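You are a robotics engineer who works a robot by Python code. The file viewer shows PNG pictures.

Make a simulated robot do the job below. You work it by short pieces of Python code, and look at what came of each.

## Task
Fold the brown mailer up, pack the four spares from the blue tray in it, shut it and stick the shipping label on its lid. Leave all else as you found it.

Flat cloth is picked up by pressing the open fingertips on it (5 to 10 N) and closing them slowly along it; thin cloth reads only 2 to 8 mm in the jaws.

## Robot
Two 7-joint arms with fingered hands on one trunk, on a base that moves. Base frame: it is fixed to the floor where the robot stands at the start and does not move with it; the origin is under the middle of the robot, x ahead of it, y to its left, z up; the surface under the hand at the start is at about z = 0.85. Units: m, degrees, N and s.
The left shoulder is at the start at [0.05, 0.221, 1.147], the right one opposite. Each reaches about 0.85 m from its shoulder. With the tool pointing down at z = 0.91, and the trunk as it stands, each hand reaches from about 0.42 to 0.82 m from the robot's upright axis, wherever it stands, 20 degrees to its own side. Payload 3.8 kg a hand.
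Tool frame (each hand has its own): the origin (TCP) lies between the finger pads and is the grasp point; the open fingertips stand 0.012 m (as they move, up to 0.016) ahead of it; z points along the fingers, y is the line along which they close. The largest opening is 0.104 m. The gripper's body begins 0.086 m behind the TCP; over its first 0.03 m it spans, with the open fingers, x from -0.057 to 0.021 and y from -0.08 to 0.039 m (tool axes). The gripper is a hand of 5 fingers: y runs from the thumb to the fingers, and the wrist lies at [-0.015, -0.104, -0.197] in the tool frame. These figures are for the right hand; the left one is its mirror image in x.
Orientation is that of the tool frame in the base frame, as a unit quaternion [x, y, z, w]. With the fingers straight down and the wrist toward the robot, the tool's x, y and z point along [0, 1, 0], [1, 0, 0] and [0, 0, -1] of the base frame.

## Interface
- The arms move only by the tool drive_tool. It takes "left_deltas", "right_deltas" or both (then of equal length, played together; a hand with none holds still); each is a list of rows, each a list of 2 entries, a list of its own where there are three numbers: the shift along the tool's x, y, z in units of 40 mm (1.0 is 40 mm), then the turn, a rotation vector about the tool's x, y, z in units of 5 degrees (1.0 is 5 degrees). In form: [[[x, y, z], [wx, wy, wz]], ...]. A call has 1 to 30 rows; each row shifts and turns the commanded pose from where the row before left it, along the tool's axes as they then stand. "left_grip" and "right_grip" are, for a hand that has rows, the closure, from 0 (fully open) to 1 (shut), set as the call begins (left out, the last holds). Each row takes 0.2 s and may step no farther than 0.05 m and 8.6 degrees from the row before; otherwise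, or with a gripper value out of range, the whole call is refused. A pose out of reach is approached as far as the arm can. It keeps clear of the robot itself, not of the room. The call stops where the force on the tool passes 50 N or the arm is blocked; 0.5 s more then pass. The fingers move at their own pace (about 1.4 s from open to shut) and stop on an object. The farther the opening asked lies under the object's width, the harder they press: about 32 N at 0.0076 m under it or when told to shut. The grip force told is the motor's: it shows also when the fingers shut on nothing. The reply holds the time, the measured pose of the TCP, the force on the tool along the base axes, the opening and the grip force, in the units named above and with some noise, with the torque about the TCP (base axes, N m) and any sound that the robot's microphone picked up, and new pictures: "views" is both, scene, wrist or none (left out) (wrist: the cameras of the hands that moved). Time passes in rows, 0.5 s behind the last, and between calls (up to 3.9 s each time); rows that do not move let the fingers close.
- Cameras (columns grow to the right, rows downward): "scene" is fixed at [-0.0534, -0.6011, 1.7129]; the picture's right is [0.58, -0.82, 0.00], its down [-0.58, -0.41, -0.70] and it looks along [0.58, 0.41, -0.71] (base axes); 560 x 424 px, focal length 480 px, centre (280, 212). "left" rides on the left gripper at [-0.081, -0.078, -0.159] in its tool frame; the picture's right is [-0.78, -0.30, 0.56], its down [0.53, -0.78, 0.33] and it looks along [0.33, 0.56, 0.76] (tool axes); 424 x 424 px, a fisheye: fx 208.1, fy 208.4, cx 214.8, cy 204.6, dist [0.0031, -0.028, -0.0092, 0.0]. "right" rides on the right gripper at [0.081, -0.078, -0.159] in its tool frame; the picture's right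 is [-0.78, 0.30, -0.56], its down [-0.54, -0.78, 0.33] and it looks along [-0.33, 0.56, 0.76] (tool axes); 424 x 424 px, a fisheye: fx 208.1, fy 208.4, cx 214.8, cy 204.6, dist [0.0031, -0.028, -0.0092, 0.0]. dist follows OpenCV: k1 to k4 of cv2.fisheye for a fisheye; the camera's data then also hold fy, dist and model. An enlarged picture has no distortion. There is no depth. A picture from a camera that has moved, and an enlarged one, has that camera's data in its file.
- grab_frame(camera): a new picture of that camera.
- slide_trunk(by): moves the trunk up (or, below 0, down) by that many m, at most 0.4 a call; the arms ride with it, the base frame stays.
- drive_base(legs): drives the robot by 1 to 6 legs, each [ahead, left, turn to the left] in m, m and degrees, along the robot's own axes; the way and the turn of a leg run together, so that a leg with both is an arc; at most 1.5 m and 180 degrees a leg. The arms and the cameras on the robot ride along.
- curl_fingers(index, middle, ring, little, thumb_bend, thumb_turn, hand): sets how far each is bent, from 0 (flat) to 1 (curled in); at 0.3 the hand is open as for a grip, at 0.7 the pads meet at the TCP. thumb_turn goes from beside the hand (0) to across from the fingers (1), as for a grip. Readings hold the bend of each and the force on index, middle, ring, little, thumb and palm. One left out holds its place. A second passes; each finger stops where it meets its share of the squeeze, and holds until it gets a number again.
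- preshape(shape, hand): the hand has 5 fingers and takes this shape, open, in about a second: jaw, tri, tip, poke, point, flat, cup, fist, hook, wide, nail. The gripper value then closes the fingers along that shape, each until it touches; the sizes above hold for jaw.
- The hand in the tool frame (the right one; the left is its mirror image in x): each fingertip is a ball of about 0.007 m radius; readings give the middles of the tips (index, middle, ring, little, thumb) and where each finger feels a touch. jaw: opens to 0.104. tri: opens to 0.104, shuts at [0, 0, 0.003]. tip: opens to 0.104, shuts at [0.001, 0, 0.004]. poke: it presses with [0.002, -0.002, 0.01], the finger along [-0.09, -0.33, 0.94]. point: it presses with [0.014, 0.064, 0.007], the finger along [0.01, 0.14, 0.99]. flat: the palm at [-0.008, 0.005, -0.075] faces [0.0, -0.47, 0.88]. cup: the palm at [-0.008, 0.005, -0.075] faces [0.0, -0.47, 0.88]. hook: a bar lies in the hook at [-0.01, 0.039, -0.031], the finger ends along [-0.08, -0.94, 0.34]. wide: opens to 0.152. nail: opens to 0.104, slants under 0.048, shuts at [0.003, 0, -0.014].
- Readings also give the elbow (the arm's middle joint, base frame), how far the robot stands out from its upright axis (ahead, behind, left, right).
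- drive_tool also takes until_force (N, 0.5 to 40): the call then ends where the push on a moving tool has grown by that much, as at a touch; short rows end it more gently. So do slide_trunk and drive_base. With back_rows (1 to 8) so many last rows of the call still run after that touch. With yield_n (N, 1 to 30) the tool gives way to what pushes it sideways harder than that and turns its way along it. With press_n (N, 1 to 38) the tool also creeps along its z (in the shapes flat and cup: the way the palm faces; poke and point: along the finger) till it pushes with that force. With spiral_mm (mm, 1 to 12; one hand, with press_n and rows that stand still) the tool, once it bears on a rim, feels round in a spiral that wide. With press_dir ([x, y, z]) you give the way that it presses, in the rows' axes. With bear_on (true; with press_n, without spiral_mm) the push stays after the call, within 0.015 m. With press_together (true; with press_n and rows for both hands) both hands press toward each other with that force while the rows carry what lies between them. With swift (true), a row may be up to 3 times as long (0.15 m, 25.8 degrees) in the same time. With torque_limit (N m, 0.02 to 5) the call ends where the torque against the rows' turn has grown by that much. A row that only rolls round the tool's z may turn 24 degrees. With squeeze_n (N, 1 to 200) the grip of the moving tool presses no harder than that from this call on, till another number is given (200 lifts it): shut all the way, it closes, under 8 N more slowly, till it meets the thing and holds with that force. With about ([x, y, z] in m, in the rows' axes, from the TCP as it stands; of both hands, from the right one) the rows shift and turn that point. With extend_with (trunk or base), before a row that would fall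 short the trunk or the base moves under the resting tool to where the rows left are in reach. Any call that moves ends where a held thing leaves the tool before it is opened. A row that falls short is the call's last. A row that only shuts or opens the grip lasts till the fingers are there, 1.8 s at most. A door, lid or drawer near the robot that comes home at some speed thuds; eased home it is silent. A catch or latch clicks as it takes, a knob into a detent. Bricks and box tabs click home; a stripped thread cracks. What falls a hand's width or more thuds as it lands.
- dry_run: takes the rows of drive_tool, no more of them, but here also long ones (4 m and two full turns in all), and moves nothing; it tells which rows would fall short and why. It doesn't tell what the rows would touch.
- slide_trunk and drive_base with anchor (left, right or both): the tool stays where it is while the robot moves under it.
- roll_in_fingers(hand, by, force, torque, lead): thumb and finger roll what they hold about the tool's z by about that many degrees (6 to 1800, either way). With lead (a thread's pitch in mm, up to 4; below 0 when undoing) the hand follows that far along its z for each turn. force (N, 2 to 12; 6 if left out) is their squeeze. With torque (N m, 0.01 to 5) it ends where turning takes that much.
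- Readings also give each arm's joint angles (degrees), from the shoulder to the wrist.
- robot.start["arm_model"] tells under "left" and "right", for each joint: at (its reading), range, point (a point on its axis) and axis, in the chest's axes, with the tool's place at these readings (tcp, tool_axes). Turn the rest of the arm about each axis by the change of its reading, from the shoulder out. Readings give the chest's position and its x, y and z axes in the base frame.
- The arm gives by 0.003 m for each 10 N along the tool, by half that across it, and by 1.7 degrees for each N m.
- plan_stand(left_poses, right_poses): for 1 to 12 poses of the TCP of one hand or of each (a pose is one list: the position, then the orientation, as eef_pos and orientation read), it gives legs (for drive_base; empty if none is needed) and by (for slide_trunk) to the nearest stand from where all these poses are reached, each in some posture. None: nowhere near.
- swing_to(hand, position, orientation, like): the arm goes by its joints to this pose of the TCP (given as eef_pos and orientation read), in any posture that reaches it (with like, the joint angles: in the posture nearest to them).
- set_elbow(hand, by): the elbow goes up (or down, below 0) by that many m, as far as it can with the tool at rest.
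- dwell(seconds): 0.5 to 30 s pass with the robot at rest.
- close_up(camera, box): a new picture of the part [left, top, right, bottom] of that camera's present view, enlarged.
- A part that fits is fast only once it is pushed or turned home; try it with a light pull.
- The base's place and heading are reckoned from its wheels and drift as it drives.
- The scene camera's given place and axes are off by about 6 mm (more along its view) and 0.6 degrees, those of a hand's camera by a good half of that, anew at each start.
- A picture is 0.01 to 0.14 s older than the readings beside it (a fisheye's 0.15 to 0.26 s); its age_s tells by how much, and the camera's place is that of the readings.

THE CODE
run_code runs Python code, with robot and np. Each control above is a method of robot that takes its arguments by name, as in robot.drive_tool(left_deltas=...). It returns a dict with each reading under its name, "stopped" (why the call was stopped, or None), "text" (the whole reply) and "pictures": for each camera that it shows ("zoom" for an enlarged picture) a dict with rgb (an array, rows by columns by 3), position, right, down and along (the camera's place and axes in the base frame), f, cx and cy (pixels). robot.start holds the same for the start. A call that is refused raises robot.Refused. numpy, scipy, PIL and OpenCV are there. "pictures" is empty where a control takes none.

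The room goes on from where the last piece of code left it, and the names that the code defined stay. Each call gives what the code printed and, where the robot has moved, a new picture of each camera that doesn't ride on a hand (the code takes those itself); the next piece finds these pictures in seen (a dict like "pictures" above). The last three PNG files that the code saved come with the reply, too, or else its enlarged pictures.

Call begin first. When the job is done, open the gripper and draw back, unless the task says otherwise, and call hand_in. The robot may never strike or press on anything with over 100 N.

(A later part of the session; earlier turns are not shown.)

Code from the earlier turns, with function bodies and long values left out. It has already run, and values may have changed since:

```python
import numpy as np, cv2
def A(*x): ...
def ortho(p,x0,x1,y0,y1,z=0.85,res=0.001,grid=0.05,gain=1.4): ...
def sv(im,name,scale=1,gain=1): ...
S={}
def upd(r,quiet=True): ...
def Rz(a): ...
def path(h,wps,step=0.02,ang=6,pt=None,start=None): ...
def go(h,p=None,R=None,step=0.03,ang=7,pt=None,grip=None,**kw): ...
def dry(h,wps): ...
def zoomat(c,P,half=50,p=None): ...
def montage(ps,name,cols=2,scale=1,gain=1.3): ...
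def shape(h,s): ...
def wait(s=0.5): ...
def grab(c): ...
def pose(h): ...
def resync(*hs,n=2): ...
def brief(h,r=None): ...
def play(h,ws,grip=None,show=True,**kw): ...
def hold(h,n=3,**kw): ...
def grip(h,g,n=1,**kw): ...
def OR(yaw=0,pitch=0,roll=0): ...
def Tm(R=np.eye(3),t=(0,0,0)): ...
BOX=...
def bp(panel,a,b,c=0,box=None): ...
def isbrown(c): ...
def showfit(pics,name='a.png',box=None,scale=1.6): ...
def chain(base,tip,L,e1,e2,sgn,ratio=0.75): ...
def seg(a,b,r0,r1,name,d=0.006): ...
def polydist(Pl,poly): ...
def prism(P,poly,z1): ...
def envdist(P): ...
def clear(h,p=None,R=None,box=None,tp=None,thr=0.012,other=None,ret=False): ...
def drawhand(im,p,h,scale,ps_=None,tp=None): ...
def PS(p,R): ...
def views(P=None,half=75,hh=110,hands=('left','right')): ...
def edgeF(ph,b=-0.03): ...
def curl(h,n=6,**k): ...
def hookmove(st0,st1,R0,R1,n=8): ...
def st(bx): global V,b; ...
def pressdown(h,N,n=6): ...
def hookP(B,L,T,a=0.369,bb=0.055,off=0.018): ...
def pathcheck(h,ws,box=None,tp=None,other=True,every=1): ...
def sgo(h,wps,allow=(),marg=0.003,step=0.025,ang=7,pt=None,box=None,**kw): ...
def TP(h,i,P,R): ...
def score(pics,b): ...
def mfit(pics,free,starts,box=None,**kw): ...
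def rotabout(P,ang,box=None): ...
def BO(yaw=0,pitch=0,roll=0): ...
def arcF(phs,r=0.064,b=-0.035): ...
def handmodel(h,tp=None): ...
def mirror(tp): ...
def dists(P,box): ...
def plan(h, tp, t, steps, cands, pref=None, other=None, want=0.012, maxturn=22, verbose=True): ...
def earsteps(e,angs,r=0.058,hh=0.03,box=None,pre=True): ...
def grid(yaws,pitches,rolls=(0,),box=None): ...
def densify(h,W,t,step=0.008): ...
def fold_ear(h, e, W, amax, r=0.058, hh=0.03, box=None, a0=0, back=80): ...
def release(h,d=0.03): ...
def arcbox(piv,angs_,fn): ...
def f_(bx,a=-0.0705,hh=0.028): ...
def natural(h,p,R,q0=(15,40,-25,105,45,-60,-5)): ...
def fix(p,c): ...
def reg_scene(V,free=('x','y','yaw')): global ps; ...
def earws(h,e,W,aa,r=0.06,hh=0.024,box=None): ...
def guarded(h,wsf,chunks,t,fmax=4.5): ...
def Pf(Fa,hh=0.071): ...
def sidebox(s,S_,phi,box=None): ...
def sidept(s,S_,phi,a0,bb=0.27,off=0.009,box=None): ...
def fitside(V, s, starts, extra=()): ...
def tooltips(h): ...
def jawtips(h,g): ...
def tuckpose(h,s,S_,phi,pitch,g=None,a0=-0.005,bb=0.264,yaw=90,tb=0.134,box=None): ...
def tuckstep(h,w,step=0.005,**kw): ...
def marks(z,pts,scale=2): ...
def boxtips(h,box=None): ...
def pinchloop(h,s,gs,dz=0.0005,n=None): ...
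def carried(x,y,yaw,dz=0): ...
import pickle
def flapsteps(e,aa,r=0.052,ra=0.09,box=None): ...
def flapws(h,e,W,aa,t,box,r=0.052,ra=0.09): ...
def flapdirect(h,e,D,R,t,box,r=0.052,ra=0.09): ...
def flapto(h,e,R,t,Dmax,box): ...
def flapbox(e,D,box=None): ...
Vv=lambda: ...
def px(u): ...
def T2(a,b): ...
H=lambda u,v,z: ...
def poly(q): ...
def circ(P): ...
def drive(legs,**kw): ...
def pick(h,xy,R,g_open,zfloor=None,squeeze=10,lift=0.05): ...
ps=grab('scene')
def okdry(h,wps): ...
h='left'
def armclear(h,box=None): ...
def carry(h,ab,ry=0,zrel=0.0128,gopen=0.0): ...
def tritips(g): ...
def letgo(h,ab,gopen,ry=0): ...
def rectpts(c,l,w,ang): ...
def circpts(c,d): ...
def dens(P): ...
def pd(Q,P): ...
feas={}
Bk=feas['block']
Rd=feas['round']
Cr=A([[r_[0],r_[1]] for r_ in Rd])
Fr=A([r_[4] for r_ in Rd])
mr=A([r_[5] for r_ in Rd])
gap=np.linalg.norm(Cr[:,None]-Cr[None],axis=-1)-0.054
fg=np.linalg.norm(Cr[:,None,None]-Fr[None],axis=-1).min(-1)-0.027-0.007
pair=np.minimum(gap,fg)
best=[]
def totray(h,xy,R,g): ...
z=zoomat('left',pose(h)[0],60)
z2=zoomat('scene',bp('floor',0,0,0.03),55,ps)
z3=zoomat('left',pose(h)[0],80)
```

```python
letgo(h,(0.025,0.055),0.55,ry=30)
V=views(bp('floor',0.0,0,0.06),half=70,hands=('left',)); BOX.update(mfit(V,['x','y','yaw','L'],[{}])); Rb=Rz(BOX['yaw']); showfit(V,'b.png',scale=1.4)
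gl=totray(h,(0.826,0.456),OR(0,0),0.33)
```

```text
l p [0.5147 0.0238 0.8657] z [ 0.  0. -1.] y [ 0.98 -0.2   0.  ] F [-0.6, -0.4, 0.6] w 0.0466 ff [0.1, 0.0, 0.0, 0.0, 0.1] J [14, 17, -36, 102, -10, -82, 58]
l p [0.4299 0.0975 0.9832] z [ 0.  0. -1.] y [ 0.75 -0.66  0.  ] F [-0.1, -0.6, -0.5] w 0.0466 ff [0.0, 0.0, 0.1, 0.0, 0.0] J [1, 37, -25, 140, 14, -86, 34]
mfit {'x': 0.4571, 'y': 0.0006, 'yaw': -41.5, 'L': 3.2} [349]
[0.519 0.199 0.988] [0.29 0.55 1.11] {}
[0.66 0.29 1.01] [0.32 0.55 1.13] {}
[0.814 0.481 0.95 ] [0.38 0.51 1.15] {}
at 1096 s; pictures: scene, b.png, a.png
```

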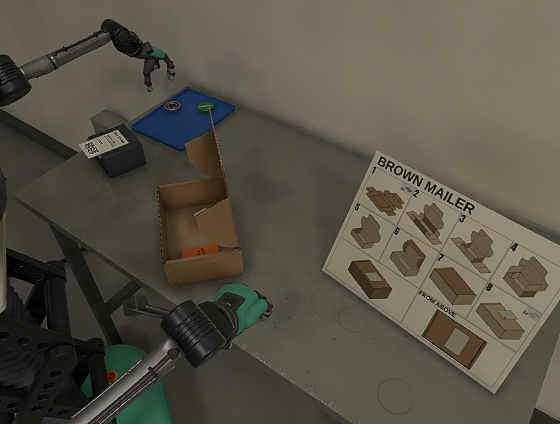

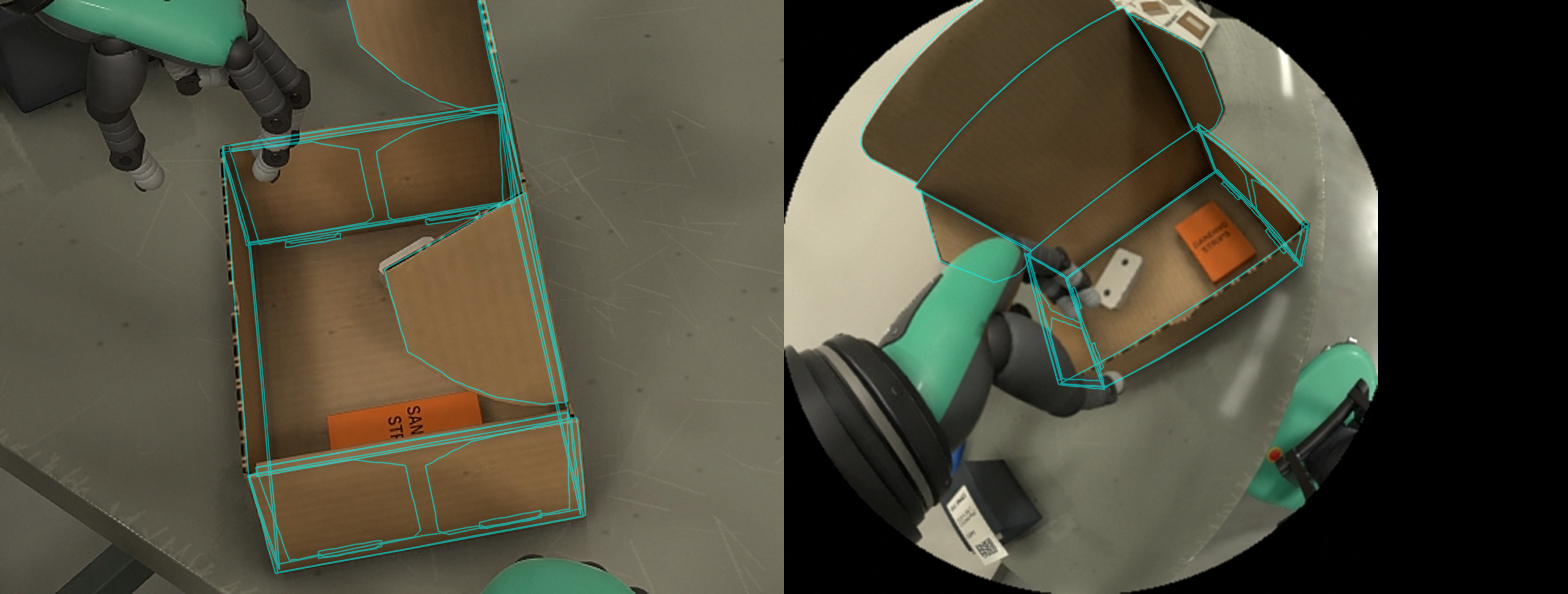

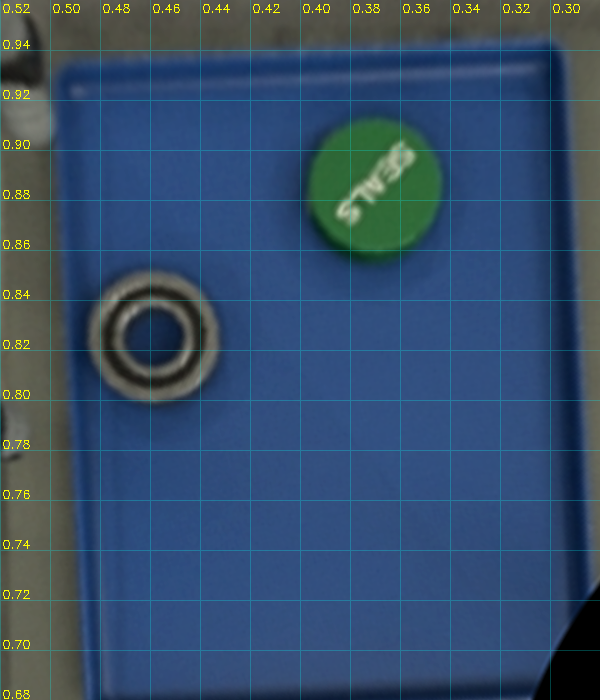

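```python
zg=pick(h,(0.8262,0.4580),OR(0,0),0.33,squeeze=20,lift=0.035)
r=robot.dwell(seconds=1.5); upd(r); print(S['left_mean force'],S['left_grip_width'],S['left_finger forces'])
z=zoomat('left',pose(h)[0],60); z2=zoomat('scene',pose(h)[0]+A(0,0,-0.005),25,ps); montage([z['rgb'],z2['rgb']],'a.png',cols=2,gain=1.3)
```

```text
l p [0.8258 0.4594 0.8987] z [-0. -0. -1.] y [ 1. -0. -0.] F [0.4, 0.1, -0.6] w 0.0698 ff [0.0, 0.0, 0.0, 0.0, 0.1] J [27, 48, 0, 51, 40, -50, 5]
l p [0.8255 0.4569 0.8704] z [ 0. -0. -1.] y [1. 0. 0.] F [0.3, -0.1, 0.0] w 0.0698 ff [0.0, 0.0, 0.0, 0.0, 0.0] J [28, 46, -1, 46, 39, -46, 3]
  >> stopped in row 7 (left hand): the force on the tool changed by as much as was asked; the commanded pose now lies on the row's line, as far along as the tool got
l p [0.8278 0.4582 0.8672] z [ 0. -0. -1.] y [1. 0. 0.] F [0.6, 0.9, 1.6] w 0.0697 ff [0.0, 1.0, 0.0, 0.1, 0.0] J [29, 46, -2, 44, 39, -45, 2]
stopped stopped in row 7 (left hand): the force on the tool changed by as much as was asked; the commanded pose now lies on the row's line, as far along as the tool got
touch z 0.8672 [[0.8701, 0.449, 0.8629], [0.8702, 0.4675, 0.8626], [0.8212, 0.4829, 0.9218], [0.8197, 0.4958, 0.9289], [0.7855, 0.4579, 0.8644]]
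l p [0.8249 0.4584 0.8657] z [ 0. -0. -1.] y [1. 0. 0.] F [0.1, -0.1, -0.4] w 0.0419 ff [9.7, 9.0, 0.1, 0.0, 19.1] J [28, 46, -1, 45, 39, -46, 3]
l p [0.825  0.4586 0.8658] z [ 0. -0. -1.] y [1. 0. 0.] F [0.7, -0.7, -0.2] w 0.0416 ff [9.1, 9.1, 0.0, 0.1, 19.0] J [28, 46, -1, 45, 39, -45, 3]
l p [0.8269 0.4571 0.9023] z [ 0. -0. -1.] y [1. 0. 0.] F [-0.3, 0.0, -0.8] w 0.0417 ff [9.2, 9.1, 0.0, 0.0, 19.0] J [26, 48, 0, 52, 39, -51, 6]
[0.13, 0.01, -0.94] 0.0417 [9.4, 9.1, 0.1, 0.1, 19.2, 0.1]
at 1107 s; pictures: scene, a.png
```

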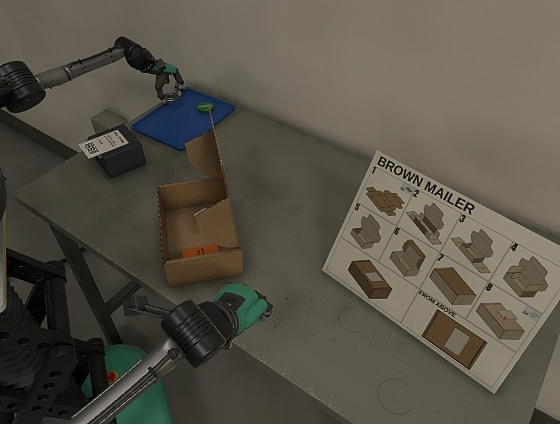

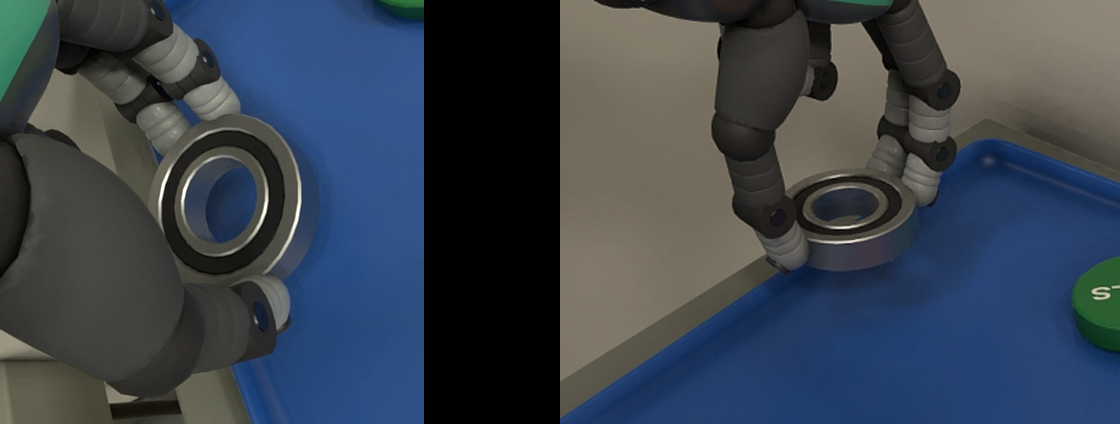

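```python
p,R=pose(h); go(h,p+A(-0.01,-0.02,0.085),R,step=0.02,show=False)
carry(h,(-0.028,0.05),ry=-45)
z3=zoomat('left',pose(h)[0],80)
letgo(h,(-0.028,0.05),0.42,ry=-45)
V=views(bp('floor',0.0,0,0.06),half=70,hands=('left',)); BOX.update(mfit(V,['x','y','yaw','L'],[{}])); Rb=Rz(BOX['yaw']); showfit(V,'b.png',scale=1.4)
wp=[(bp('floor',-0.085,0.19,0.135),BO(0,0)),(A(0.66,0.29,1.01),OR(-30,0)),(A(0.78,0.34,1.01),OR(15,0))]
okdry(h,wp); sgo(h,wp,step=0.03); grip(h,0.34)
print(dry(h,[(A(0.886,0.3695,0.95),OR(30,0)),(A(0.886,0.3695,0.862),OR(30,0))]))
```

```text
[0.66 0.29 1.01] w 0.0405 [10.3, 9.4, 0.0, 0.0, 19.3] elbow [0.32 0.55 1.12] {}
[0.519 0.199 0.988] w 0.0405 [10.1, 9.3, 0.1, 0.0, 19.3] elbow [0.28 0.55 1.11] {}
[0.427 0.094 0.982] w 0.0411 [10.9, 9.7, 0.0, 0.0, 20.2] elbow [0.34 0.5  1.09] {}
[0.469 0.057 0.972] w 0.0411 [11.0, 9.6, 0.0, 0.0, 19.9] elbow [0.36 0.46 1.08] {}
[0.469 0.057 0.903] w 0.0411 [11.1, 9.2, 0.0, 0.1, 19.7] elbow [0.34 0.46 1.07] {'DL': 66}
[0.469 0.057 0.876] w 0.0409 [10.7, 9.9, 0.0, 0.0, 20.1] elbow [0.33 0.46 1.06] {'DL': 58}
  >> stopped in row 10 (left hand): the force on the tool changed by as much as was asked; the commanded pose now lies on the row's line, as far along as the tool got
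l p [0.4687 0.0566 0.8653] z [-0. -0. -1.] y [ 0.06 -1.   -0.  ] F [0.9, -1.1, -1.8] w 0.0409 ff [11.2, 9.7, 0.1, 0.0, 20.1] J [11, 38, -31, 107, 51, -59, -23]
z 0.8653
l p [0.4688 0.0566 0.865 ] z [ 0.  0. -1.] y [ 0.06 -1.    0.  ] F [0.7, -0.2, 0.2] w 0.0611 ff [0.0, 0.0, 0.0, 0.1, 0.0] J [11, 38, -31, 107, 51, -59, -23]
l p [0.4267 0.0952 0.9829] z [ 0.  0. -1.] y [ 0.75 -0.66  0.  ] F [-0.9, 0.6, 0.3] w 0.0611 ff [0.0, 0.0, 0.0, 0.0, 0.0] J [2, 37, -26, 140, 14, -86, 36]
mfit {'x': 0.4573, 'y': 0.0001, 'yaw': -41.5, 'L': 3.7} [351]
l p [0.7795 0.3393 1.0112] z [ 0.  0. -1.] y [0.97 0.25 0.  ] F [0.3, 1.1, 0.0] w 0.0611 ff [0.0, 0.1, 0.1, 0.1, 0.0] J [26, 49, -6, 85, 23, -80, 45]
l p [0.7795 0.3393 1.0112] z [ 0. -0. -1.] y [0.97 0.25 0.  ] F [0.1, 0.7, 0.7] w 0.0688 ff [0.0, 0.0, 0.0, 0.1, 0.0] J [26, 49, -6, 85, 23, -80, 45]
left hand would fall short: row 2 (row 2: the arm is stretched; short by 0.087 m and 0.0 degrees; the last pose is in reach with the trunk moved by -0.15 m; with extend_with the robot looks for a place from which the rows are in reach)
left fingertips at the last pose, as now bent (base frame): [[0.927, 0.382, 0.858], [0.918, 0.398, 0.858], [0.869, 0.388, 0.918], [0.862, 0.397, 0.924], [0.851, 0.348, 0.859]]
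at 1133 s; pictures: scene, b.png
```

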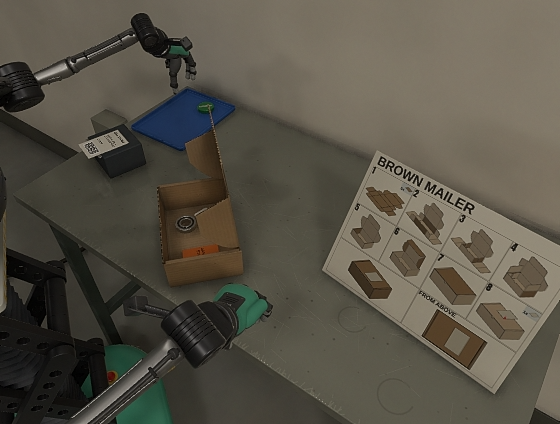

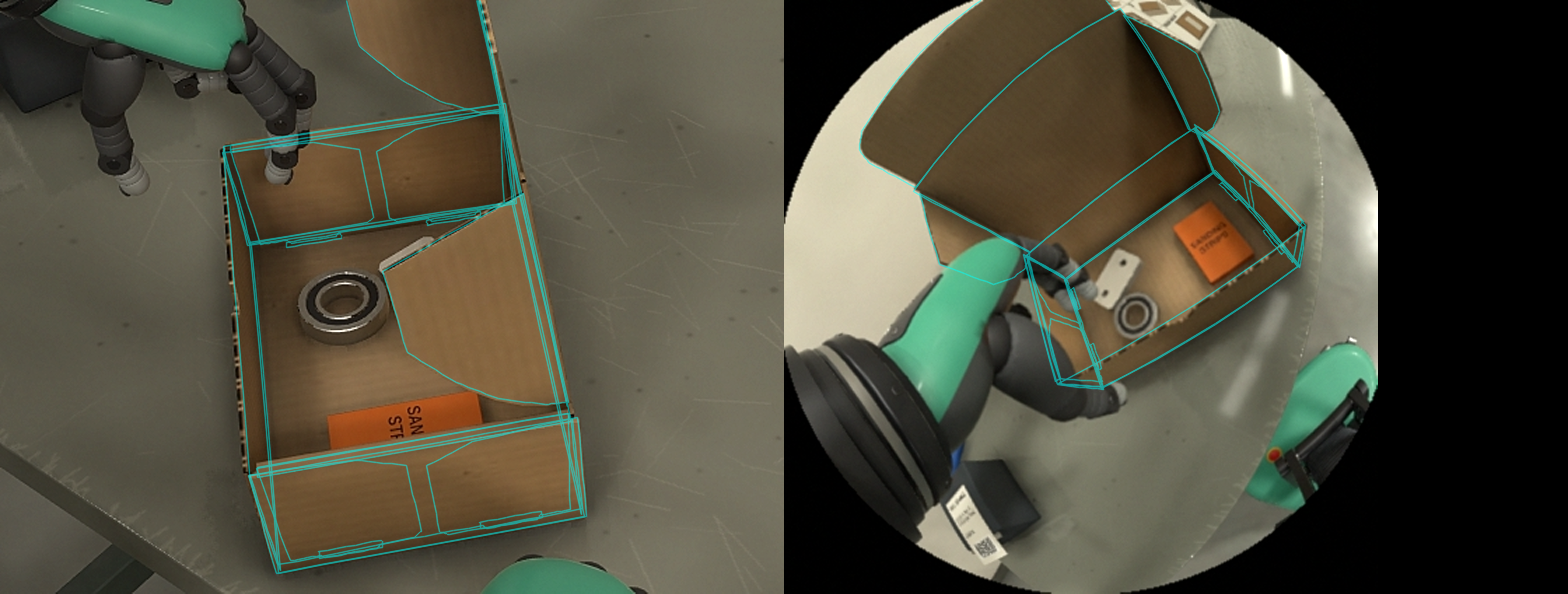

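```python
r=robot.slide_trunk(by=-0.11,anchor='left'); upd(r); print(r['stopped']); resync('left'); resync('right'); brief('left'); brief('right'); print(S['left_elbow'])
R=OR(38,0); okdry(h,[(A(0.87,0.375,0.95),R),(A(0.8858,0.3693,0.9),R),(A(0.8858,0.3693,0.860),R)])
sgo(h,[(A(0.87,0.375,0.95),R)],step=0.02); wait(); print(S['left_elbow'],armclear(h))
gl=grab(h); sv(ortho(gl,0.76,0.96,0.28,0.48,z=0.8645,res=0.0004,grid=0.02,gain=1.2),'a.png')
```

```text
None
l p [0.7813 0.3403 1.0102] z [ 0. -0. -1.] y [0.97 0.25 0.  ] F [-0.1, 0.5, -0.1] w 0.0689 ff [0.1, 0.1, 0.0, 0.1, 0.1] J [37, 55, -2, 93, 29, -95, 42]
r p [ 0.2393 -0.3036  0.9185] z [ 0.08  0.02 -1.  ] y [0.96 0.26 0.09] F [-0.2, 0.1, 0.4] w 0.0345 ff [0.0, 0.1, 0.1, 0.0, 0.1] J [-11, 56, 20, 122, 83, -70, -31]
[0.4263, 0.4793, 1.0518]
l p [0.8688 0.3721 0.9501] z [-0.  0. -1.] y [ 0.78  0.62 -0.  ] F [-0.2, 0.0, 0.1] w 0.0689 ff [0.2, 0.1, 0.0, 0.0, 0.0] J [58, 44, -15, 57, 10, -86, 53]
[0.4684, 0.4043, 1.0704] {}
at 1139 s; pictures: scene, a.png
```

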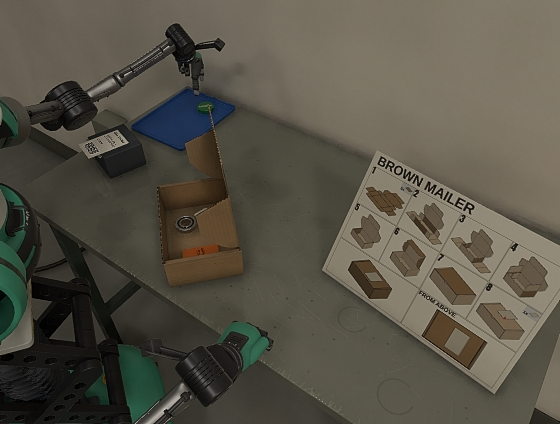

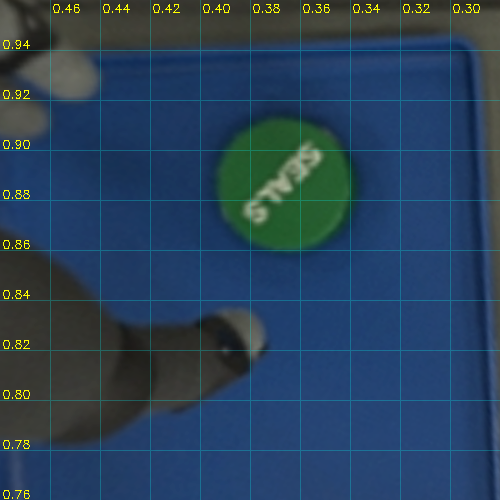

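```python
zg=pick(h,(0.886,0.3678),R,0.36,squeeze=14,lift=0.05); print(S['left_elbow'])
z=zoomat('left',pose(h)[0],60)
if not (0.035<S['left_grip_width']<0.06 and max(S['left_finger forces'])>5): raise RuntimeError('no hold')
sgo(h,[(A(0.80,0.35,0.93),OR(15,0))],step=0.02,allow=('tray',))
r=robot.slide_trunk(by=0.11); upd(r); print(r['stopped']); resync('left'); resync('right'); brief('left')
carry(h,(-0.005,-0.004),ry=0)
z2=zoomat('scene',bp('floor',0,0,0.03),55,ps); z3=zoomat('left',pose(h)[0],80); montage([z['rgb'],z2['rgb'],z3['rgb']],'a.png',cols=3,gain=1.3)
```

```text
l p [0.8859 0.3679 0.9005] z [-0.  0. -1.] y [0.78 0.62 0.  ] F [0.7, -0.6, -0.7] w 0.0671 ff [0.0, 0.0, 0.0, 0.0, 0.0] J [60, 39, -17, 45, 7, -76, 54]
l p [0.887  0.3682 0.8687] z [-0.    0.01 -1.  ] y [0.78 0.62 0.  ] F [-0.6, 0.6, 0.4] w 0.0671 ff [0.0, 0.0, 0.1, 0.0, 0.1] J [59, 38, -17, 41, 6, -72, 56]
  >> stopped in row 6 (left hand): the force on the tool changed by as much as was asked; the commanded pose now lies on the row's line, as far along as the tool got
l p [0.8869 0.3677 0.8663] z [-0.  0. -1.] y [0.78 0.62 0.  ] F [0.9, 1.0, 0.9] w 0.067 ff [0.0, 0.8, 0.0, 0.0, 0.2] J [59, 38, -17, 41, 6, -72, 56]
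stopped stopped in row 6 (left hand): the force on the tool changed by as much as was asked; the commanded pose now lies on the row's line, as far along as the tool got
touch z 0.8663 [[0.9236, 0.3854, 0.8625], [0.9125, 0.3998, 0.8632], [0.866, 0.3833, 0.9226], [0.8575, 0.3913, 0.929], [0.8549, 0.3427, 0.8631]]
l p [0.8848 0.3667 0.8674] z [-0.   -0.01 -1.  ] y [ 0.79  0.61 -0.  ] F [-0.2, -0.7, -0.6] w 0.0445 ff [7.0, 7.6, 0.1, 0.0, 14.6] J [58, 38, -17, 42, 7, -72, 55]
l p [0.8848 0.3667 0.8674] z [-0.   -0.01 -1.  ] y [ 0.79  0.61 -0.  ] F [-0.1, 0.0, -0.7] w 0.0445 ff [7.0, 7.5, 0.0, 0.0, 14.5] J [58, 38, -17, 42, 7, -72, 55]
l p [0.886  0.3661 0.919 ] z [-0.   -0.01 -1.  ] y [ 0.79  0.61 -0.  ] F [0.3, 0.7, -0.7] w 0.0445 ff [6.9, 7.5, 0.1, 0.1, 14.5] J [60, 40, -16, 47, 7, -79, 53]
[0.4739, 0.3816, 1.0764]
l p [0.7973 0.3522 0.9288] z [ 0. -0. -1.] y [0.97 0.26 0.  ] F [0.6, 0.5, -0.1] w 0.0443 ff [7.1, 7.5, 0.1, 0.0, 14.4] J [29, 52, -2, 88, 26, -83, 43]
None
l p [0.8003 0.3502 1.0392] z [ 0. -0. -1.] y [ 0.97  0.26 -0.  ] F [0.1, 0.0, -0.4] w 0.0443 ff [7.1, 7.5, 0.0, 0.1, 14.5] J [31, 42, 2, 80, 16, -84, 35]
[0.66 0.29 1.01] w 0.0443 [7.0, 7.6, 0.1, 0.1, 14.3] elbow [0.31 0.51 1.09] {}
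[0.519 0.199 0.988] w 0.0443 [7.0, 7.4, 0.1, 0.0, 14.2] elbow [0.25 0.52 1.07] {}
[0.394 0.056 0.982] w 0.0443 [7.0, 7.6, 0.0, 0.0, 14.1] elbow [0.26 0.42 1.02] {}
[0.443 0.007 0.972] w 0.0443 [7.0, 7.5, 0.0, 0.0, 14.3] elbow [0.28 0.37 1.02] {}
[0.451 0.    0.903] w 0.0443 [7.2, 7.6, 0.0, 0.1, 14.3] elbow [0.27 0.38 1.02] {}
[0.451 0.    0.876] w 0.0442 [7.2, 7.6, 0.0, 0.0, 14.2] elbow [0.26 0.38 1.02] {}
  >> stopped in row 11 (left hand): the force on the tool changed by as much as was asked; the commanded pose now lies on the row's line, as far along as the tool got
l p [0.4523 0.0001 0.8653] z [ 0.01  0.   -1.  ] y [ 0.75 -0.66  0.  ] F [1.6, 0.1, 0.7] w 0.0442 ff [7.2, 7.7, 0.0, 0.1, 14.3] J [6, 17, -34, 109, -1, -70, 30]
z 0.8653
at 1167 s; pictures: scene, a.png
```

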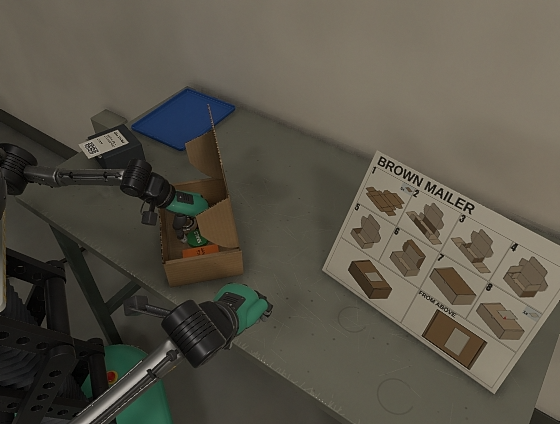

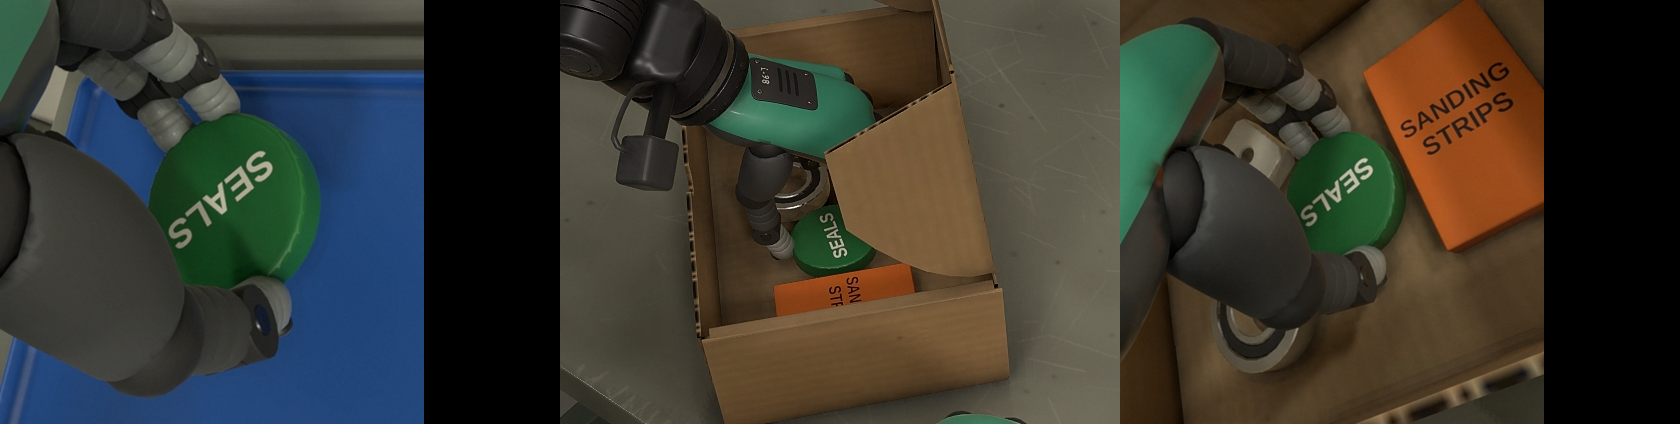

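```python
letgo(h,(-0.005,-0.004),0.42)
V=views(bp('floor',0.0,0,0.06),half=70,hands=('left',)); BOX.update(mfit(V,['x','y','yaw','L','B','F','DL','DR','T'],[{}])); Rb=Rz(BOX['yaw']); showfit(V,'b.png',scale=1.4)
z3=zoomat('left',bp('floor',0,0,0.01),70); sv(z3,'a.png',1.8,1.3); pickle.dump(dict(BOX),open('box6.pkl','wb'))
```

```text
l p [0.4523 0.0001 0.8649] z [ 0.01  0.   -1.  ] y [ 0.75 -0.66  0.  ] F [0.2, 0.2, -1.1] w 0.0597 ff [0.1, 0.0, 0.0, 0.0, 0.1] J [6, 17, -34, 109, -1, -70, 30]
l p [0.3946 0.0572 0.9842] z [-0. -0. -1.] y [ 0.75 -0.66  0.  ] F [0.6, 0.0, 0.5] w 0.0597 ff [0.1, 0.1, 0.0, 0.0, 0.1] J [0, 21, -31, 138, 0, -92, 29]
mfit {'x': 0.4577, 'y': -0.0008, 'yaw': -41.5, 'L': 3.0, 'B': 91.4, 'F': 87.3, 'DL': 88.0, 'DR': 84.8, 'T': 0.0} [347]
at 1173 s; pictures: scene, b.png, a.png
```

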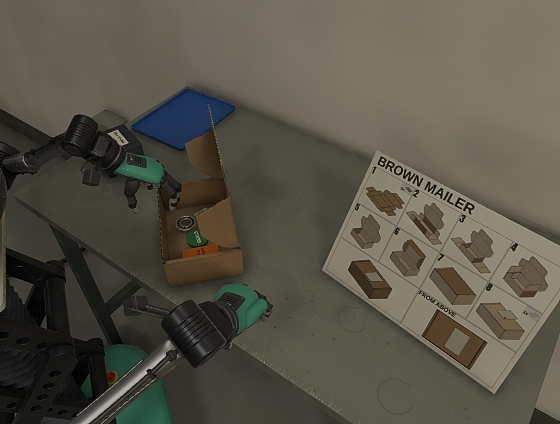

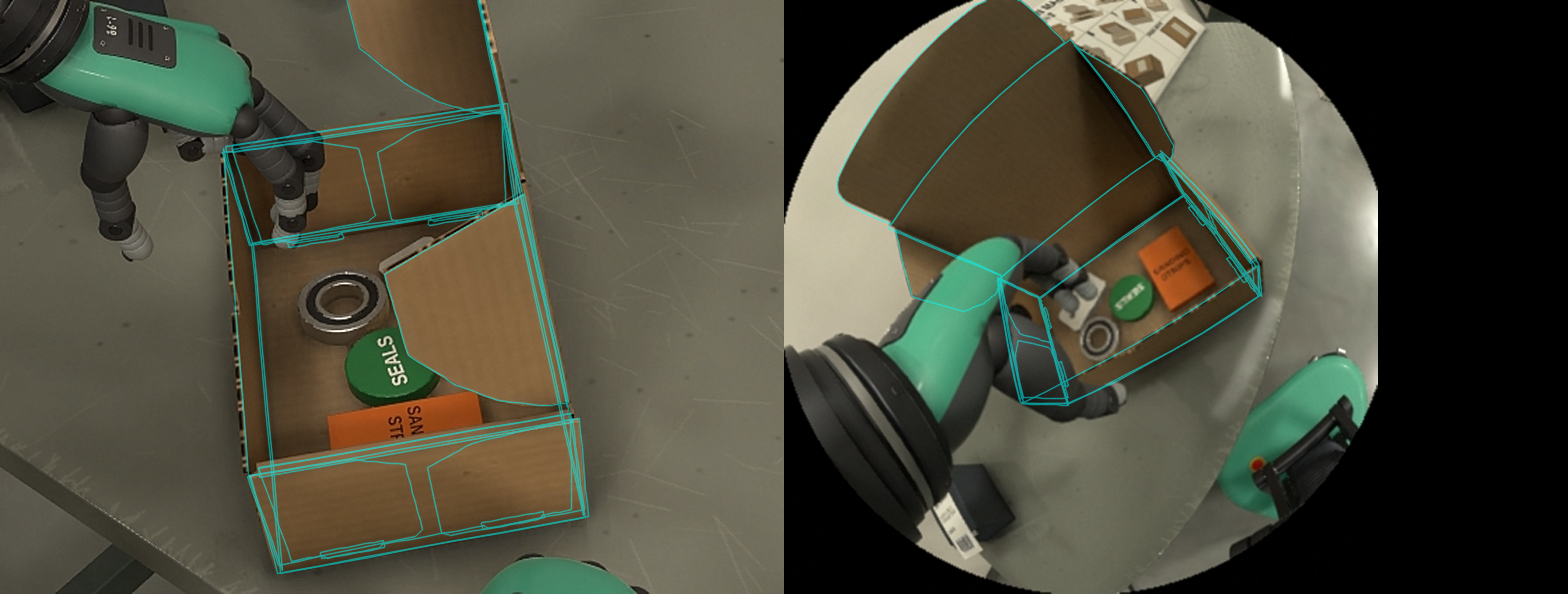

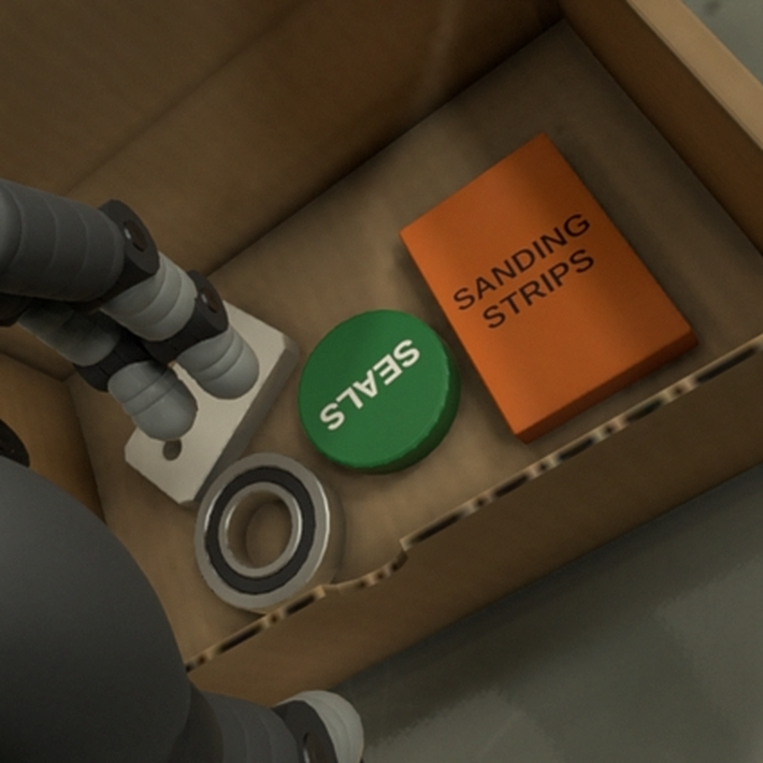

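```python
h='left'; shape(h,'jaw'); grip(h,0.65); hold(h,3)
pg=bp('F',-0.0805-0.052,-0.012,-0.001); Rg=BO(0,0)
T0=Tm(Rz(BOX['yaw']),(BOX['x'],BOX['y'],BOX['z'])); x0,y0,w0=BOX['x'],BOX['y'],BOX['yaw']
wp=[carried(x0+(0.435-x0)*s,y0+(-0.04-y0)*s,w0+(-85-w0)*s,0.0) for s in np.linspace(0,1,9)[1:]]
okdry(h,[(pg+A(0,0,0.06),Rg),(pg,Rg)]+wp)
sgo(h,[(pg+A(0,0,0.06),Rg),(pg,Rg)],step=0.012); grip(h,1.0,n=3,squeeze_n=25); hold(h,2)
okdry(h,wp)
for w in wp:
    play(h,path(h,[w],step=0.005,ang=2),show=False)
print(S['left_elbow']); wait(); brief(h)
p,R=pose(h); tuckstep(h,(p,R,0.8),squeeze_n=200); tuckstep(h,(p,R,0.62))
BOX.update(x=0.435,y=-0.04,yaw=-83); go(h,p+A(0,0,0.06),R,step=0.015); wait()
V=views(bp('floor',0.05,0,0.1),half=85); BOX.update(mfit(V,['x','y','yaw'],[{},{'yaw':-78},{'yaw':-88}])); BOX.update(mfit(V,['x','y','yaw','DR','B','L','DL','F'],[{}])); Rb=Rz(BOX['yaw']); showfit(V,'a.png',scale=1.4)
```

```text
l p [0.3948 0.0568 0.9838] z [-0. -0. -1.] y [ 0.75 -0.66  0.  ] F [0.6, -1.1, -0.1] w 0.0345 ff [0.0, 0.1, 0.0, 0.0, 0.0] J [0, 21, -31, 138, 0, -92, 29]
l p [0.3948 0.0568 0.9838] z [-0. -0. -1.] y [ 0.75 -0.66  0.  ] F [0.4, 0.1, -0.2] w 0.0364 ff [0.0, 0.0, 0.0, 0.0, 0.0] J [0, 21, -31, 138, 0, -92, 29]
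l p [0.3869 0.0455 0.9025] z [-0. -0. -1.] y [ 0.74 -0.67  0.  ] F [-0.5, -0.4, 0.2] w 0.0364 ff [0.0, 0.0, 0.0, 0.1, 0.0] J [-5, 22, -35, 128, -5, -77, 32]
l p [0.3871 0.0455 0.9026] z [-0. -0. -1.] y [ 0.74 -0.67  0.  ] F [-0.2, -1.0, 0.2] w 0.0001 ff [14.4, 5.4, 1.9, 2.2, 23.9] J [-5, 22, -35, 128, -5, -77, 32]
l p [0.3869 0.0455 0.9026] z [-0. -0. -1.] y [ 0.74 -0.67  0.  ] F [0.0, -0.5, -0.6] w 0.0001 ff [14.3, 5.4, 1.9, 2.2, 23.6] J [-5, 22, -35, 128, -5, -77, 32]
[0.3251, 0.4574, 1.0624]
l p [0.416  0.0405 0.903 ] z [-0.  0. -1.] y [ 0.09 -1.   -0.  ] F [0.8, 0.5, 1.4] w 0.0001 ff [21.2, 2.6, 0.8, 0.0, 24.3] J [10, 38, -34, 119, 42, -64, -9]
l p [0.4157 0.0405 0.9025] z [-0.    0.01 -1.  ] y [ 0.09 -1.   -0.01] F [1.0, -0.6, -0.2] w 0.0215 ff [0.1, 0.0, 0.0, 0.1, 0.0] J [10, 38, -34, 119, 43, -64, -10]
l p [0.4158 0.0405 0.9025] z [-0.    0.01 -1.  ] y [ 0.09 -1.   -0.01] F [0.5, 0.4, -0.1] w 0.0396 ff [0.1, 0.1, 0.0, 0.0, 0.0] J [10, 38, -34, 119, 43, -64, -10]
l p [0.4153 0.0437 0.9627] z [-0.    0.01 -1.  ] y [ 0.09 -1.   -0.01] F [0.3, 0.1, 0.1] w 0.0396 ff [0.0, 0.0, 0.0, 0.0, 0.0] J [14, 39, -32, 125, 46, -72, -6]
mfit {'x': 0.4612, 'y': -0.0299, 'yaw': -64.6} [165, 429, 131]
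mfit {'x': 0.461, 'y': -0.0275, 'yaw': -64.5, 'DR': 84.0, 'B': 90.2, 'L': 3.9, 'DL': 92.3, 'F': 89.3} [441]
at 1194 s; pictures: scene, a.png
```

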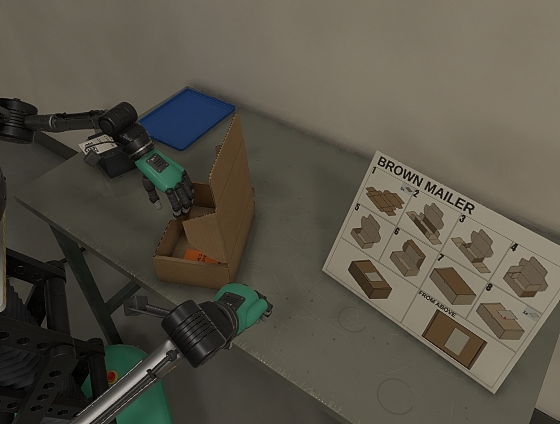

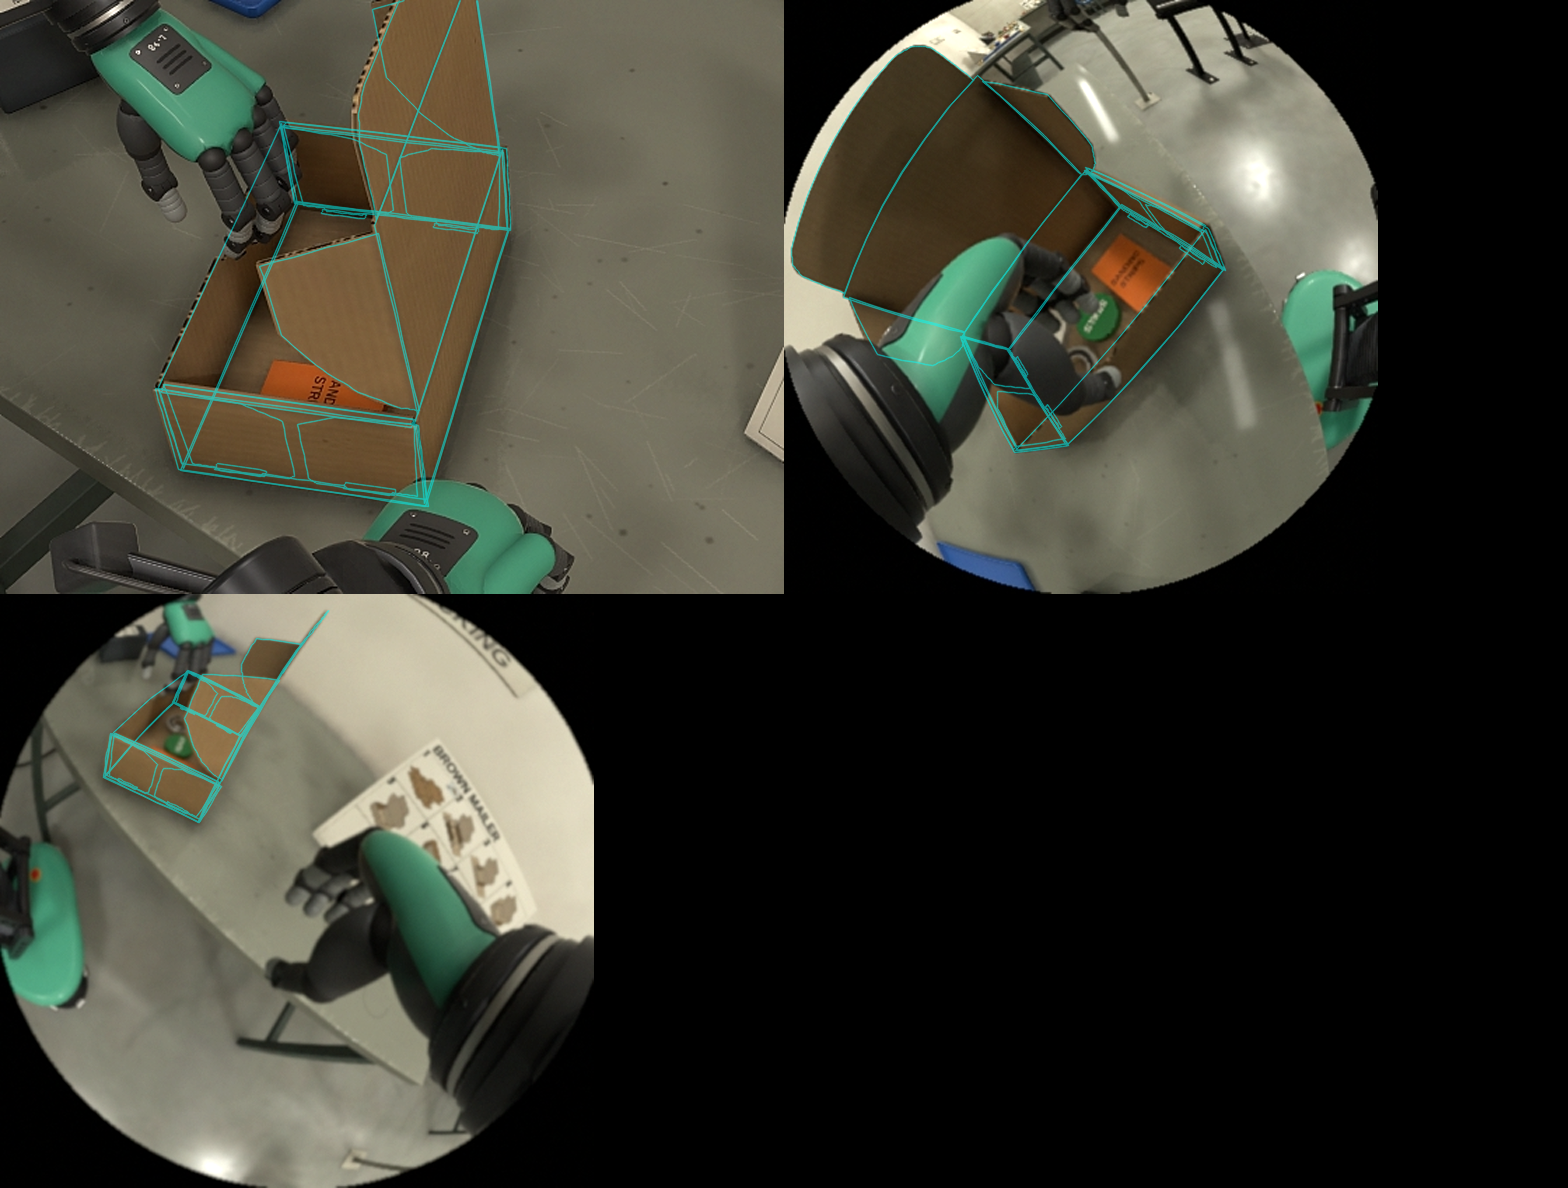

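```python
pg=bp('F',-0.0805-0.052,-0.08,-0.001); Rg=BO(0,0)
wp=[(pg+A(-0.022,0.05,0)*s,Rz(-26*s)@Rg) for s in np.linspace(0,1,7)[1:]]
okdry(h,[(pg+A(0,0,0.06),Rg),(pg,Rg)]+wp)
sgo(h,[(pg+A(0,0,0.06),Rg),(pg,Rg)],step=0.012); grip(h,1.0,n=3,squeeze_n=25); hold(h,2)
for w in wp: play(h,path(h,[w],step=0.004,ang=2),show=False)
print(S['left_elbow']); wait(); brief(h)
p,R=pose(h); tuckstep(h,(p,R,0.8),squeeze_n=200); tuckstep(h,(p,R,0.62))
BOX.update(x=0.437,y=-0.008,yaw=-83); go(h,p+A(0,0,0.06),R,step=0.015); wait()
V=views(bp('floor',0.05,0,0.1),half=85); BOX.update(mfit(V,['x','y','yaw'],[{},{'yaw':-76,'x':0.443,'y':0.0},{'yaw':-89,'x':0.43,'y':-0.015}])); BOX.update(mfit(V,['x','y','yaw','DR','B','L','DL','F'],[{'DL':88}])); Rb=Rz(BOX['yaw']); showfit(V,'a.png',scale=1.4)
```

```text
l p [0.353  0.0105 0.9028] z [-0. -0. -1.] y [ 0.43 -0.9  -0.  ] F [-0.6, -0.3, 0.1] w 0.0396 ff [0.0, 0.0, 0.1, 0.0, 0.0] J [5, 29, -44, 126, 11, -72, 21]
l p [0.3541 0.0114 0.9039] z [-0. -0. -1.] y [ 0.43 -0.9  -0.  ] F [-0.1, 0.1, 0.5] w 0.0001 ff [14.3, 4.8, 4.1, 2.5, 25.6] J [5, 29, -44, 126, 11, -72, 21]
l p [0.3532 0.0111 0.9034] z [-0. -0. -1.] y [ 0.43 -0.9   0.  ] F [-0.8, -0.4, 0.4] w 0.0001 ff [13.5, 4.8, 3.5, 2.8, 24.7] J [5, 29, -44, 126, 12, -72, 21]
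[0.3219, 0.4933, 1.0818]
l p [0.3329 0.0609 0.9026] z [ 0. -0. -1.] y [-0.01 -1.   -0.  ] F [1.7, -0.8, 3.1] w 0.0001 ff [19.5, 3.8, 0.5, 0.1, 22.9] J [6, 45, -43, 130, 37, -60, -2]
l p [0.3325 0.0605 0.9027] z [-0.  0. -1.] y [-0.01 -1.   -0.  ] F [-0.3, -0.4, -0.3] w 0.0205 ff [0.0, 0.0, 0.0, 0.0, 0.1] J [6, 45, -43, 130, 37, -60, -2]
l p [0.3325 0.0605 0.9027] z [-0.  0. -1.] y [-0.01 -1.   -0.  ] F [-0.2, 0.0, -1.3] w 0.039 ff [0.0, 0.0, 0.0, 0.0, 0.1] J [6, 45, -43, 130, 37, -60, -2]
l p [0.3298 0.0633 0.9627] z [ 0. -0. -1.] y [-0.01 -1.    0.  ] F [-0.3, 0.2, 0.6] w 0.039 ff [0.0, 0.0, 0.0, 0.1, 0.1] J [10, 46, -40, 138, 41, -69, 2]
mfit {'x': 0.4306, 'y': 0.0026, 'yaw': -75.2} [411, 423, 406]
mfit {'x': 0.4313, 'y': 0.0013, 'yaw': -75.2, 'DR': 84.2, 'B': 91.6, 'L': 2.9, 'DL': 134.8, 'F': 88.7} [399]
at 1212 s; pictures: scene, a.png
```

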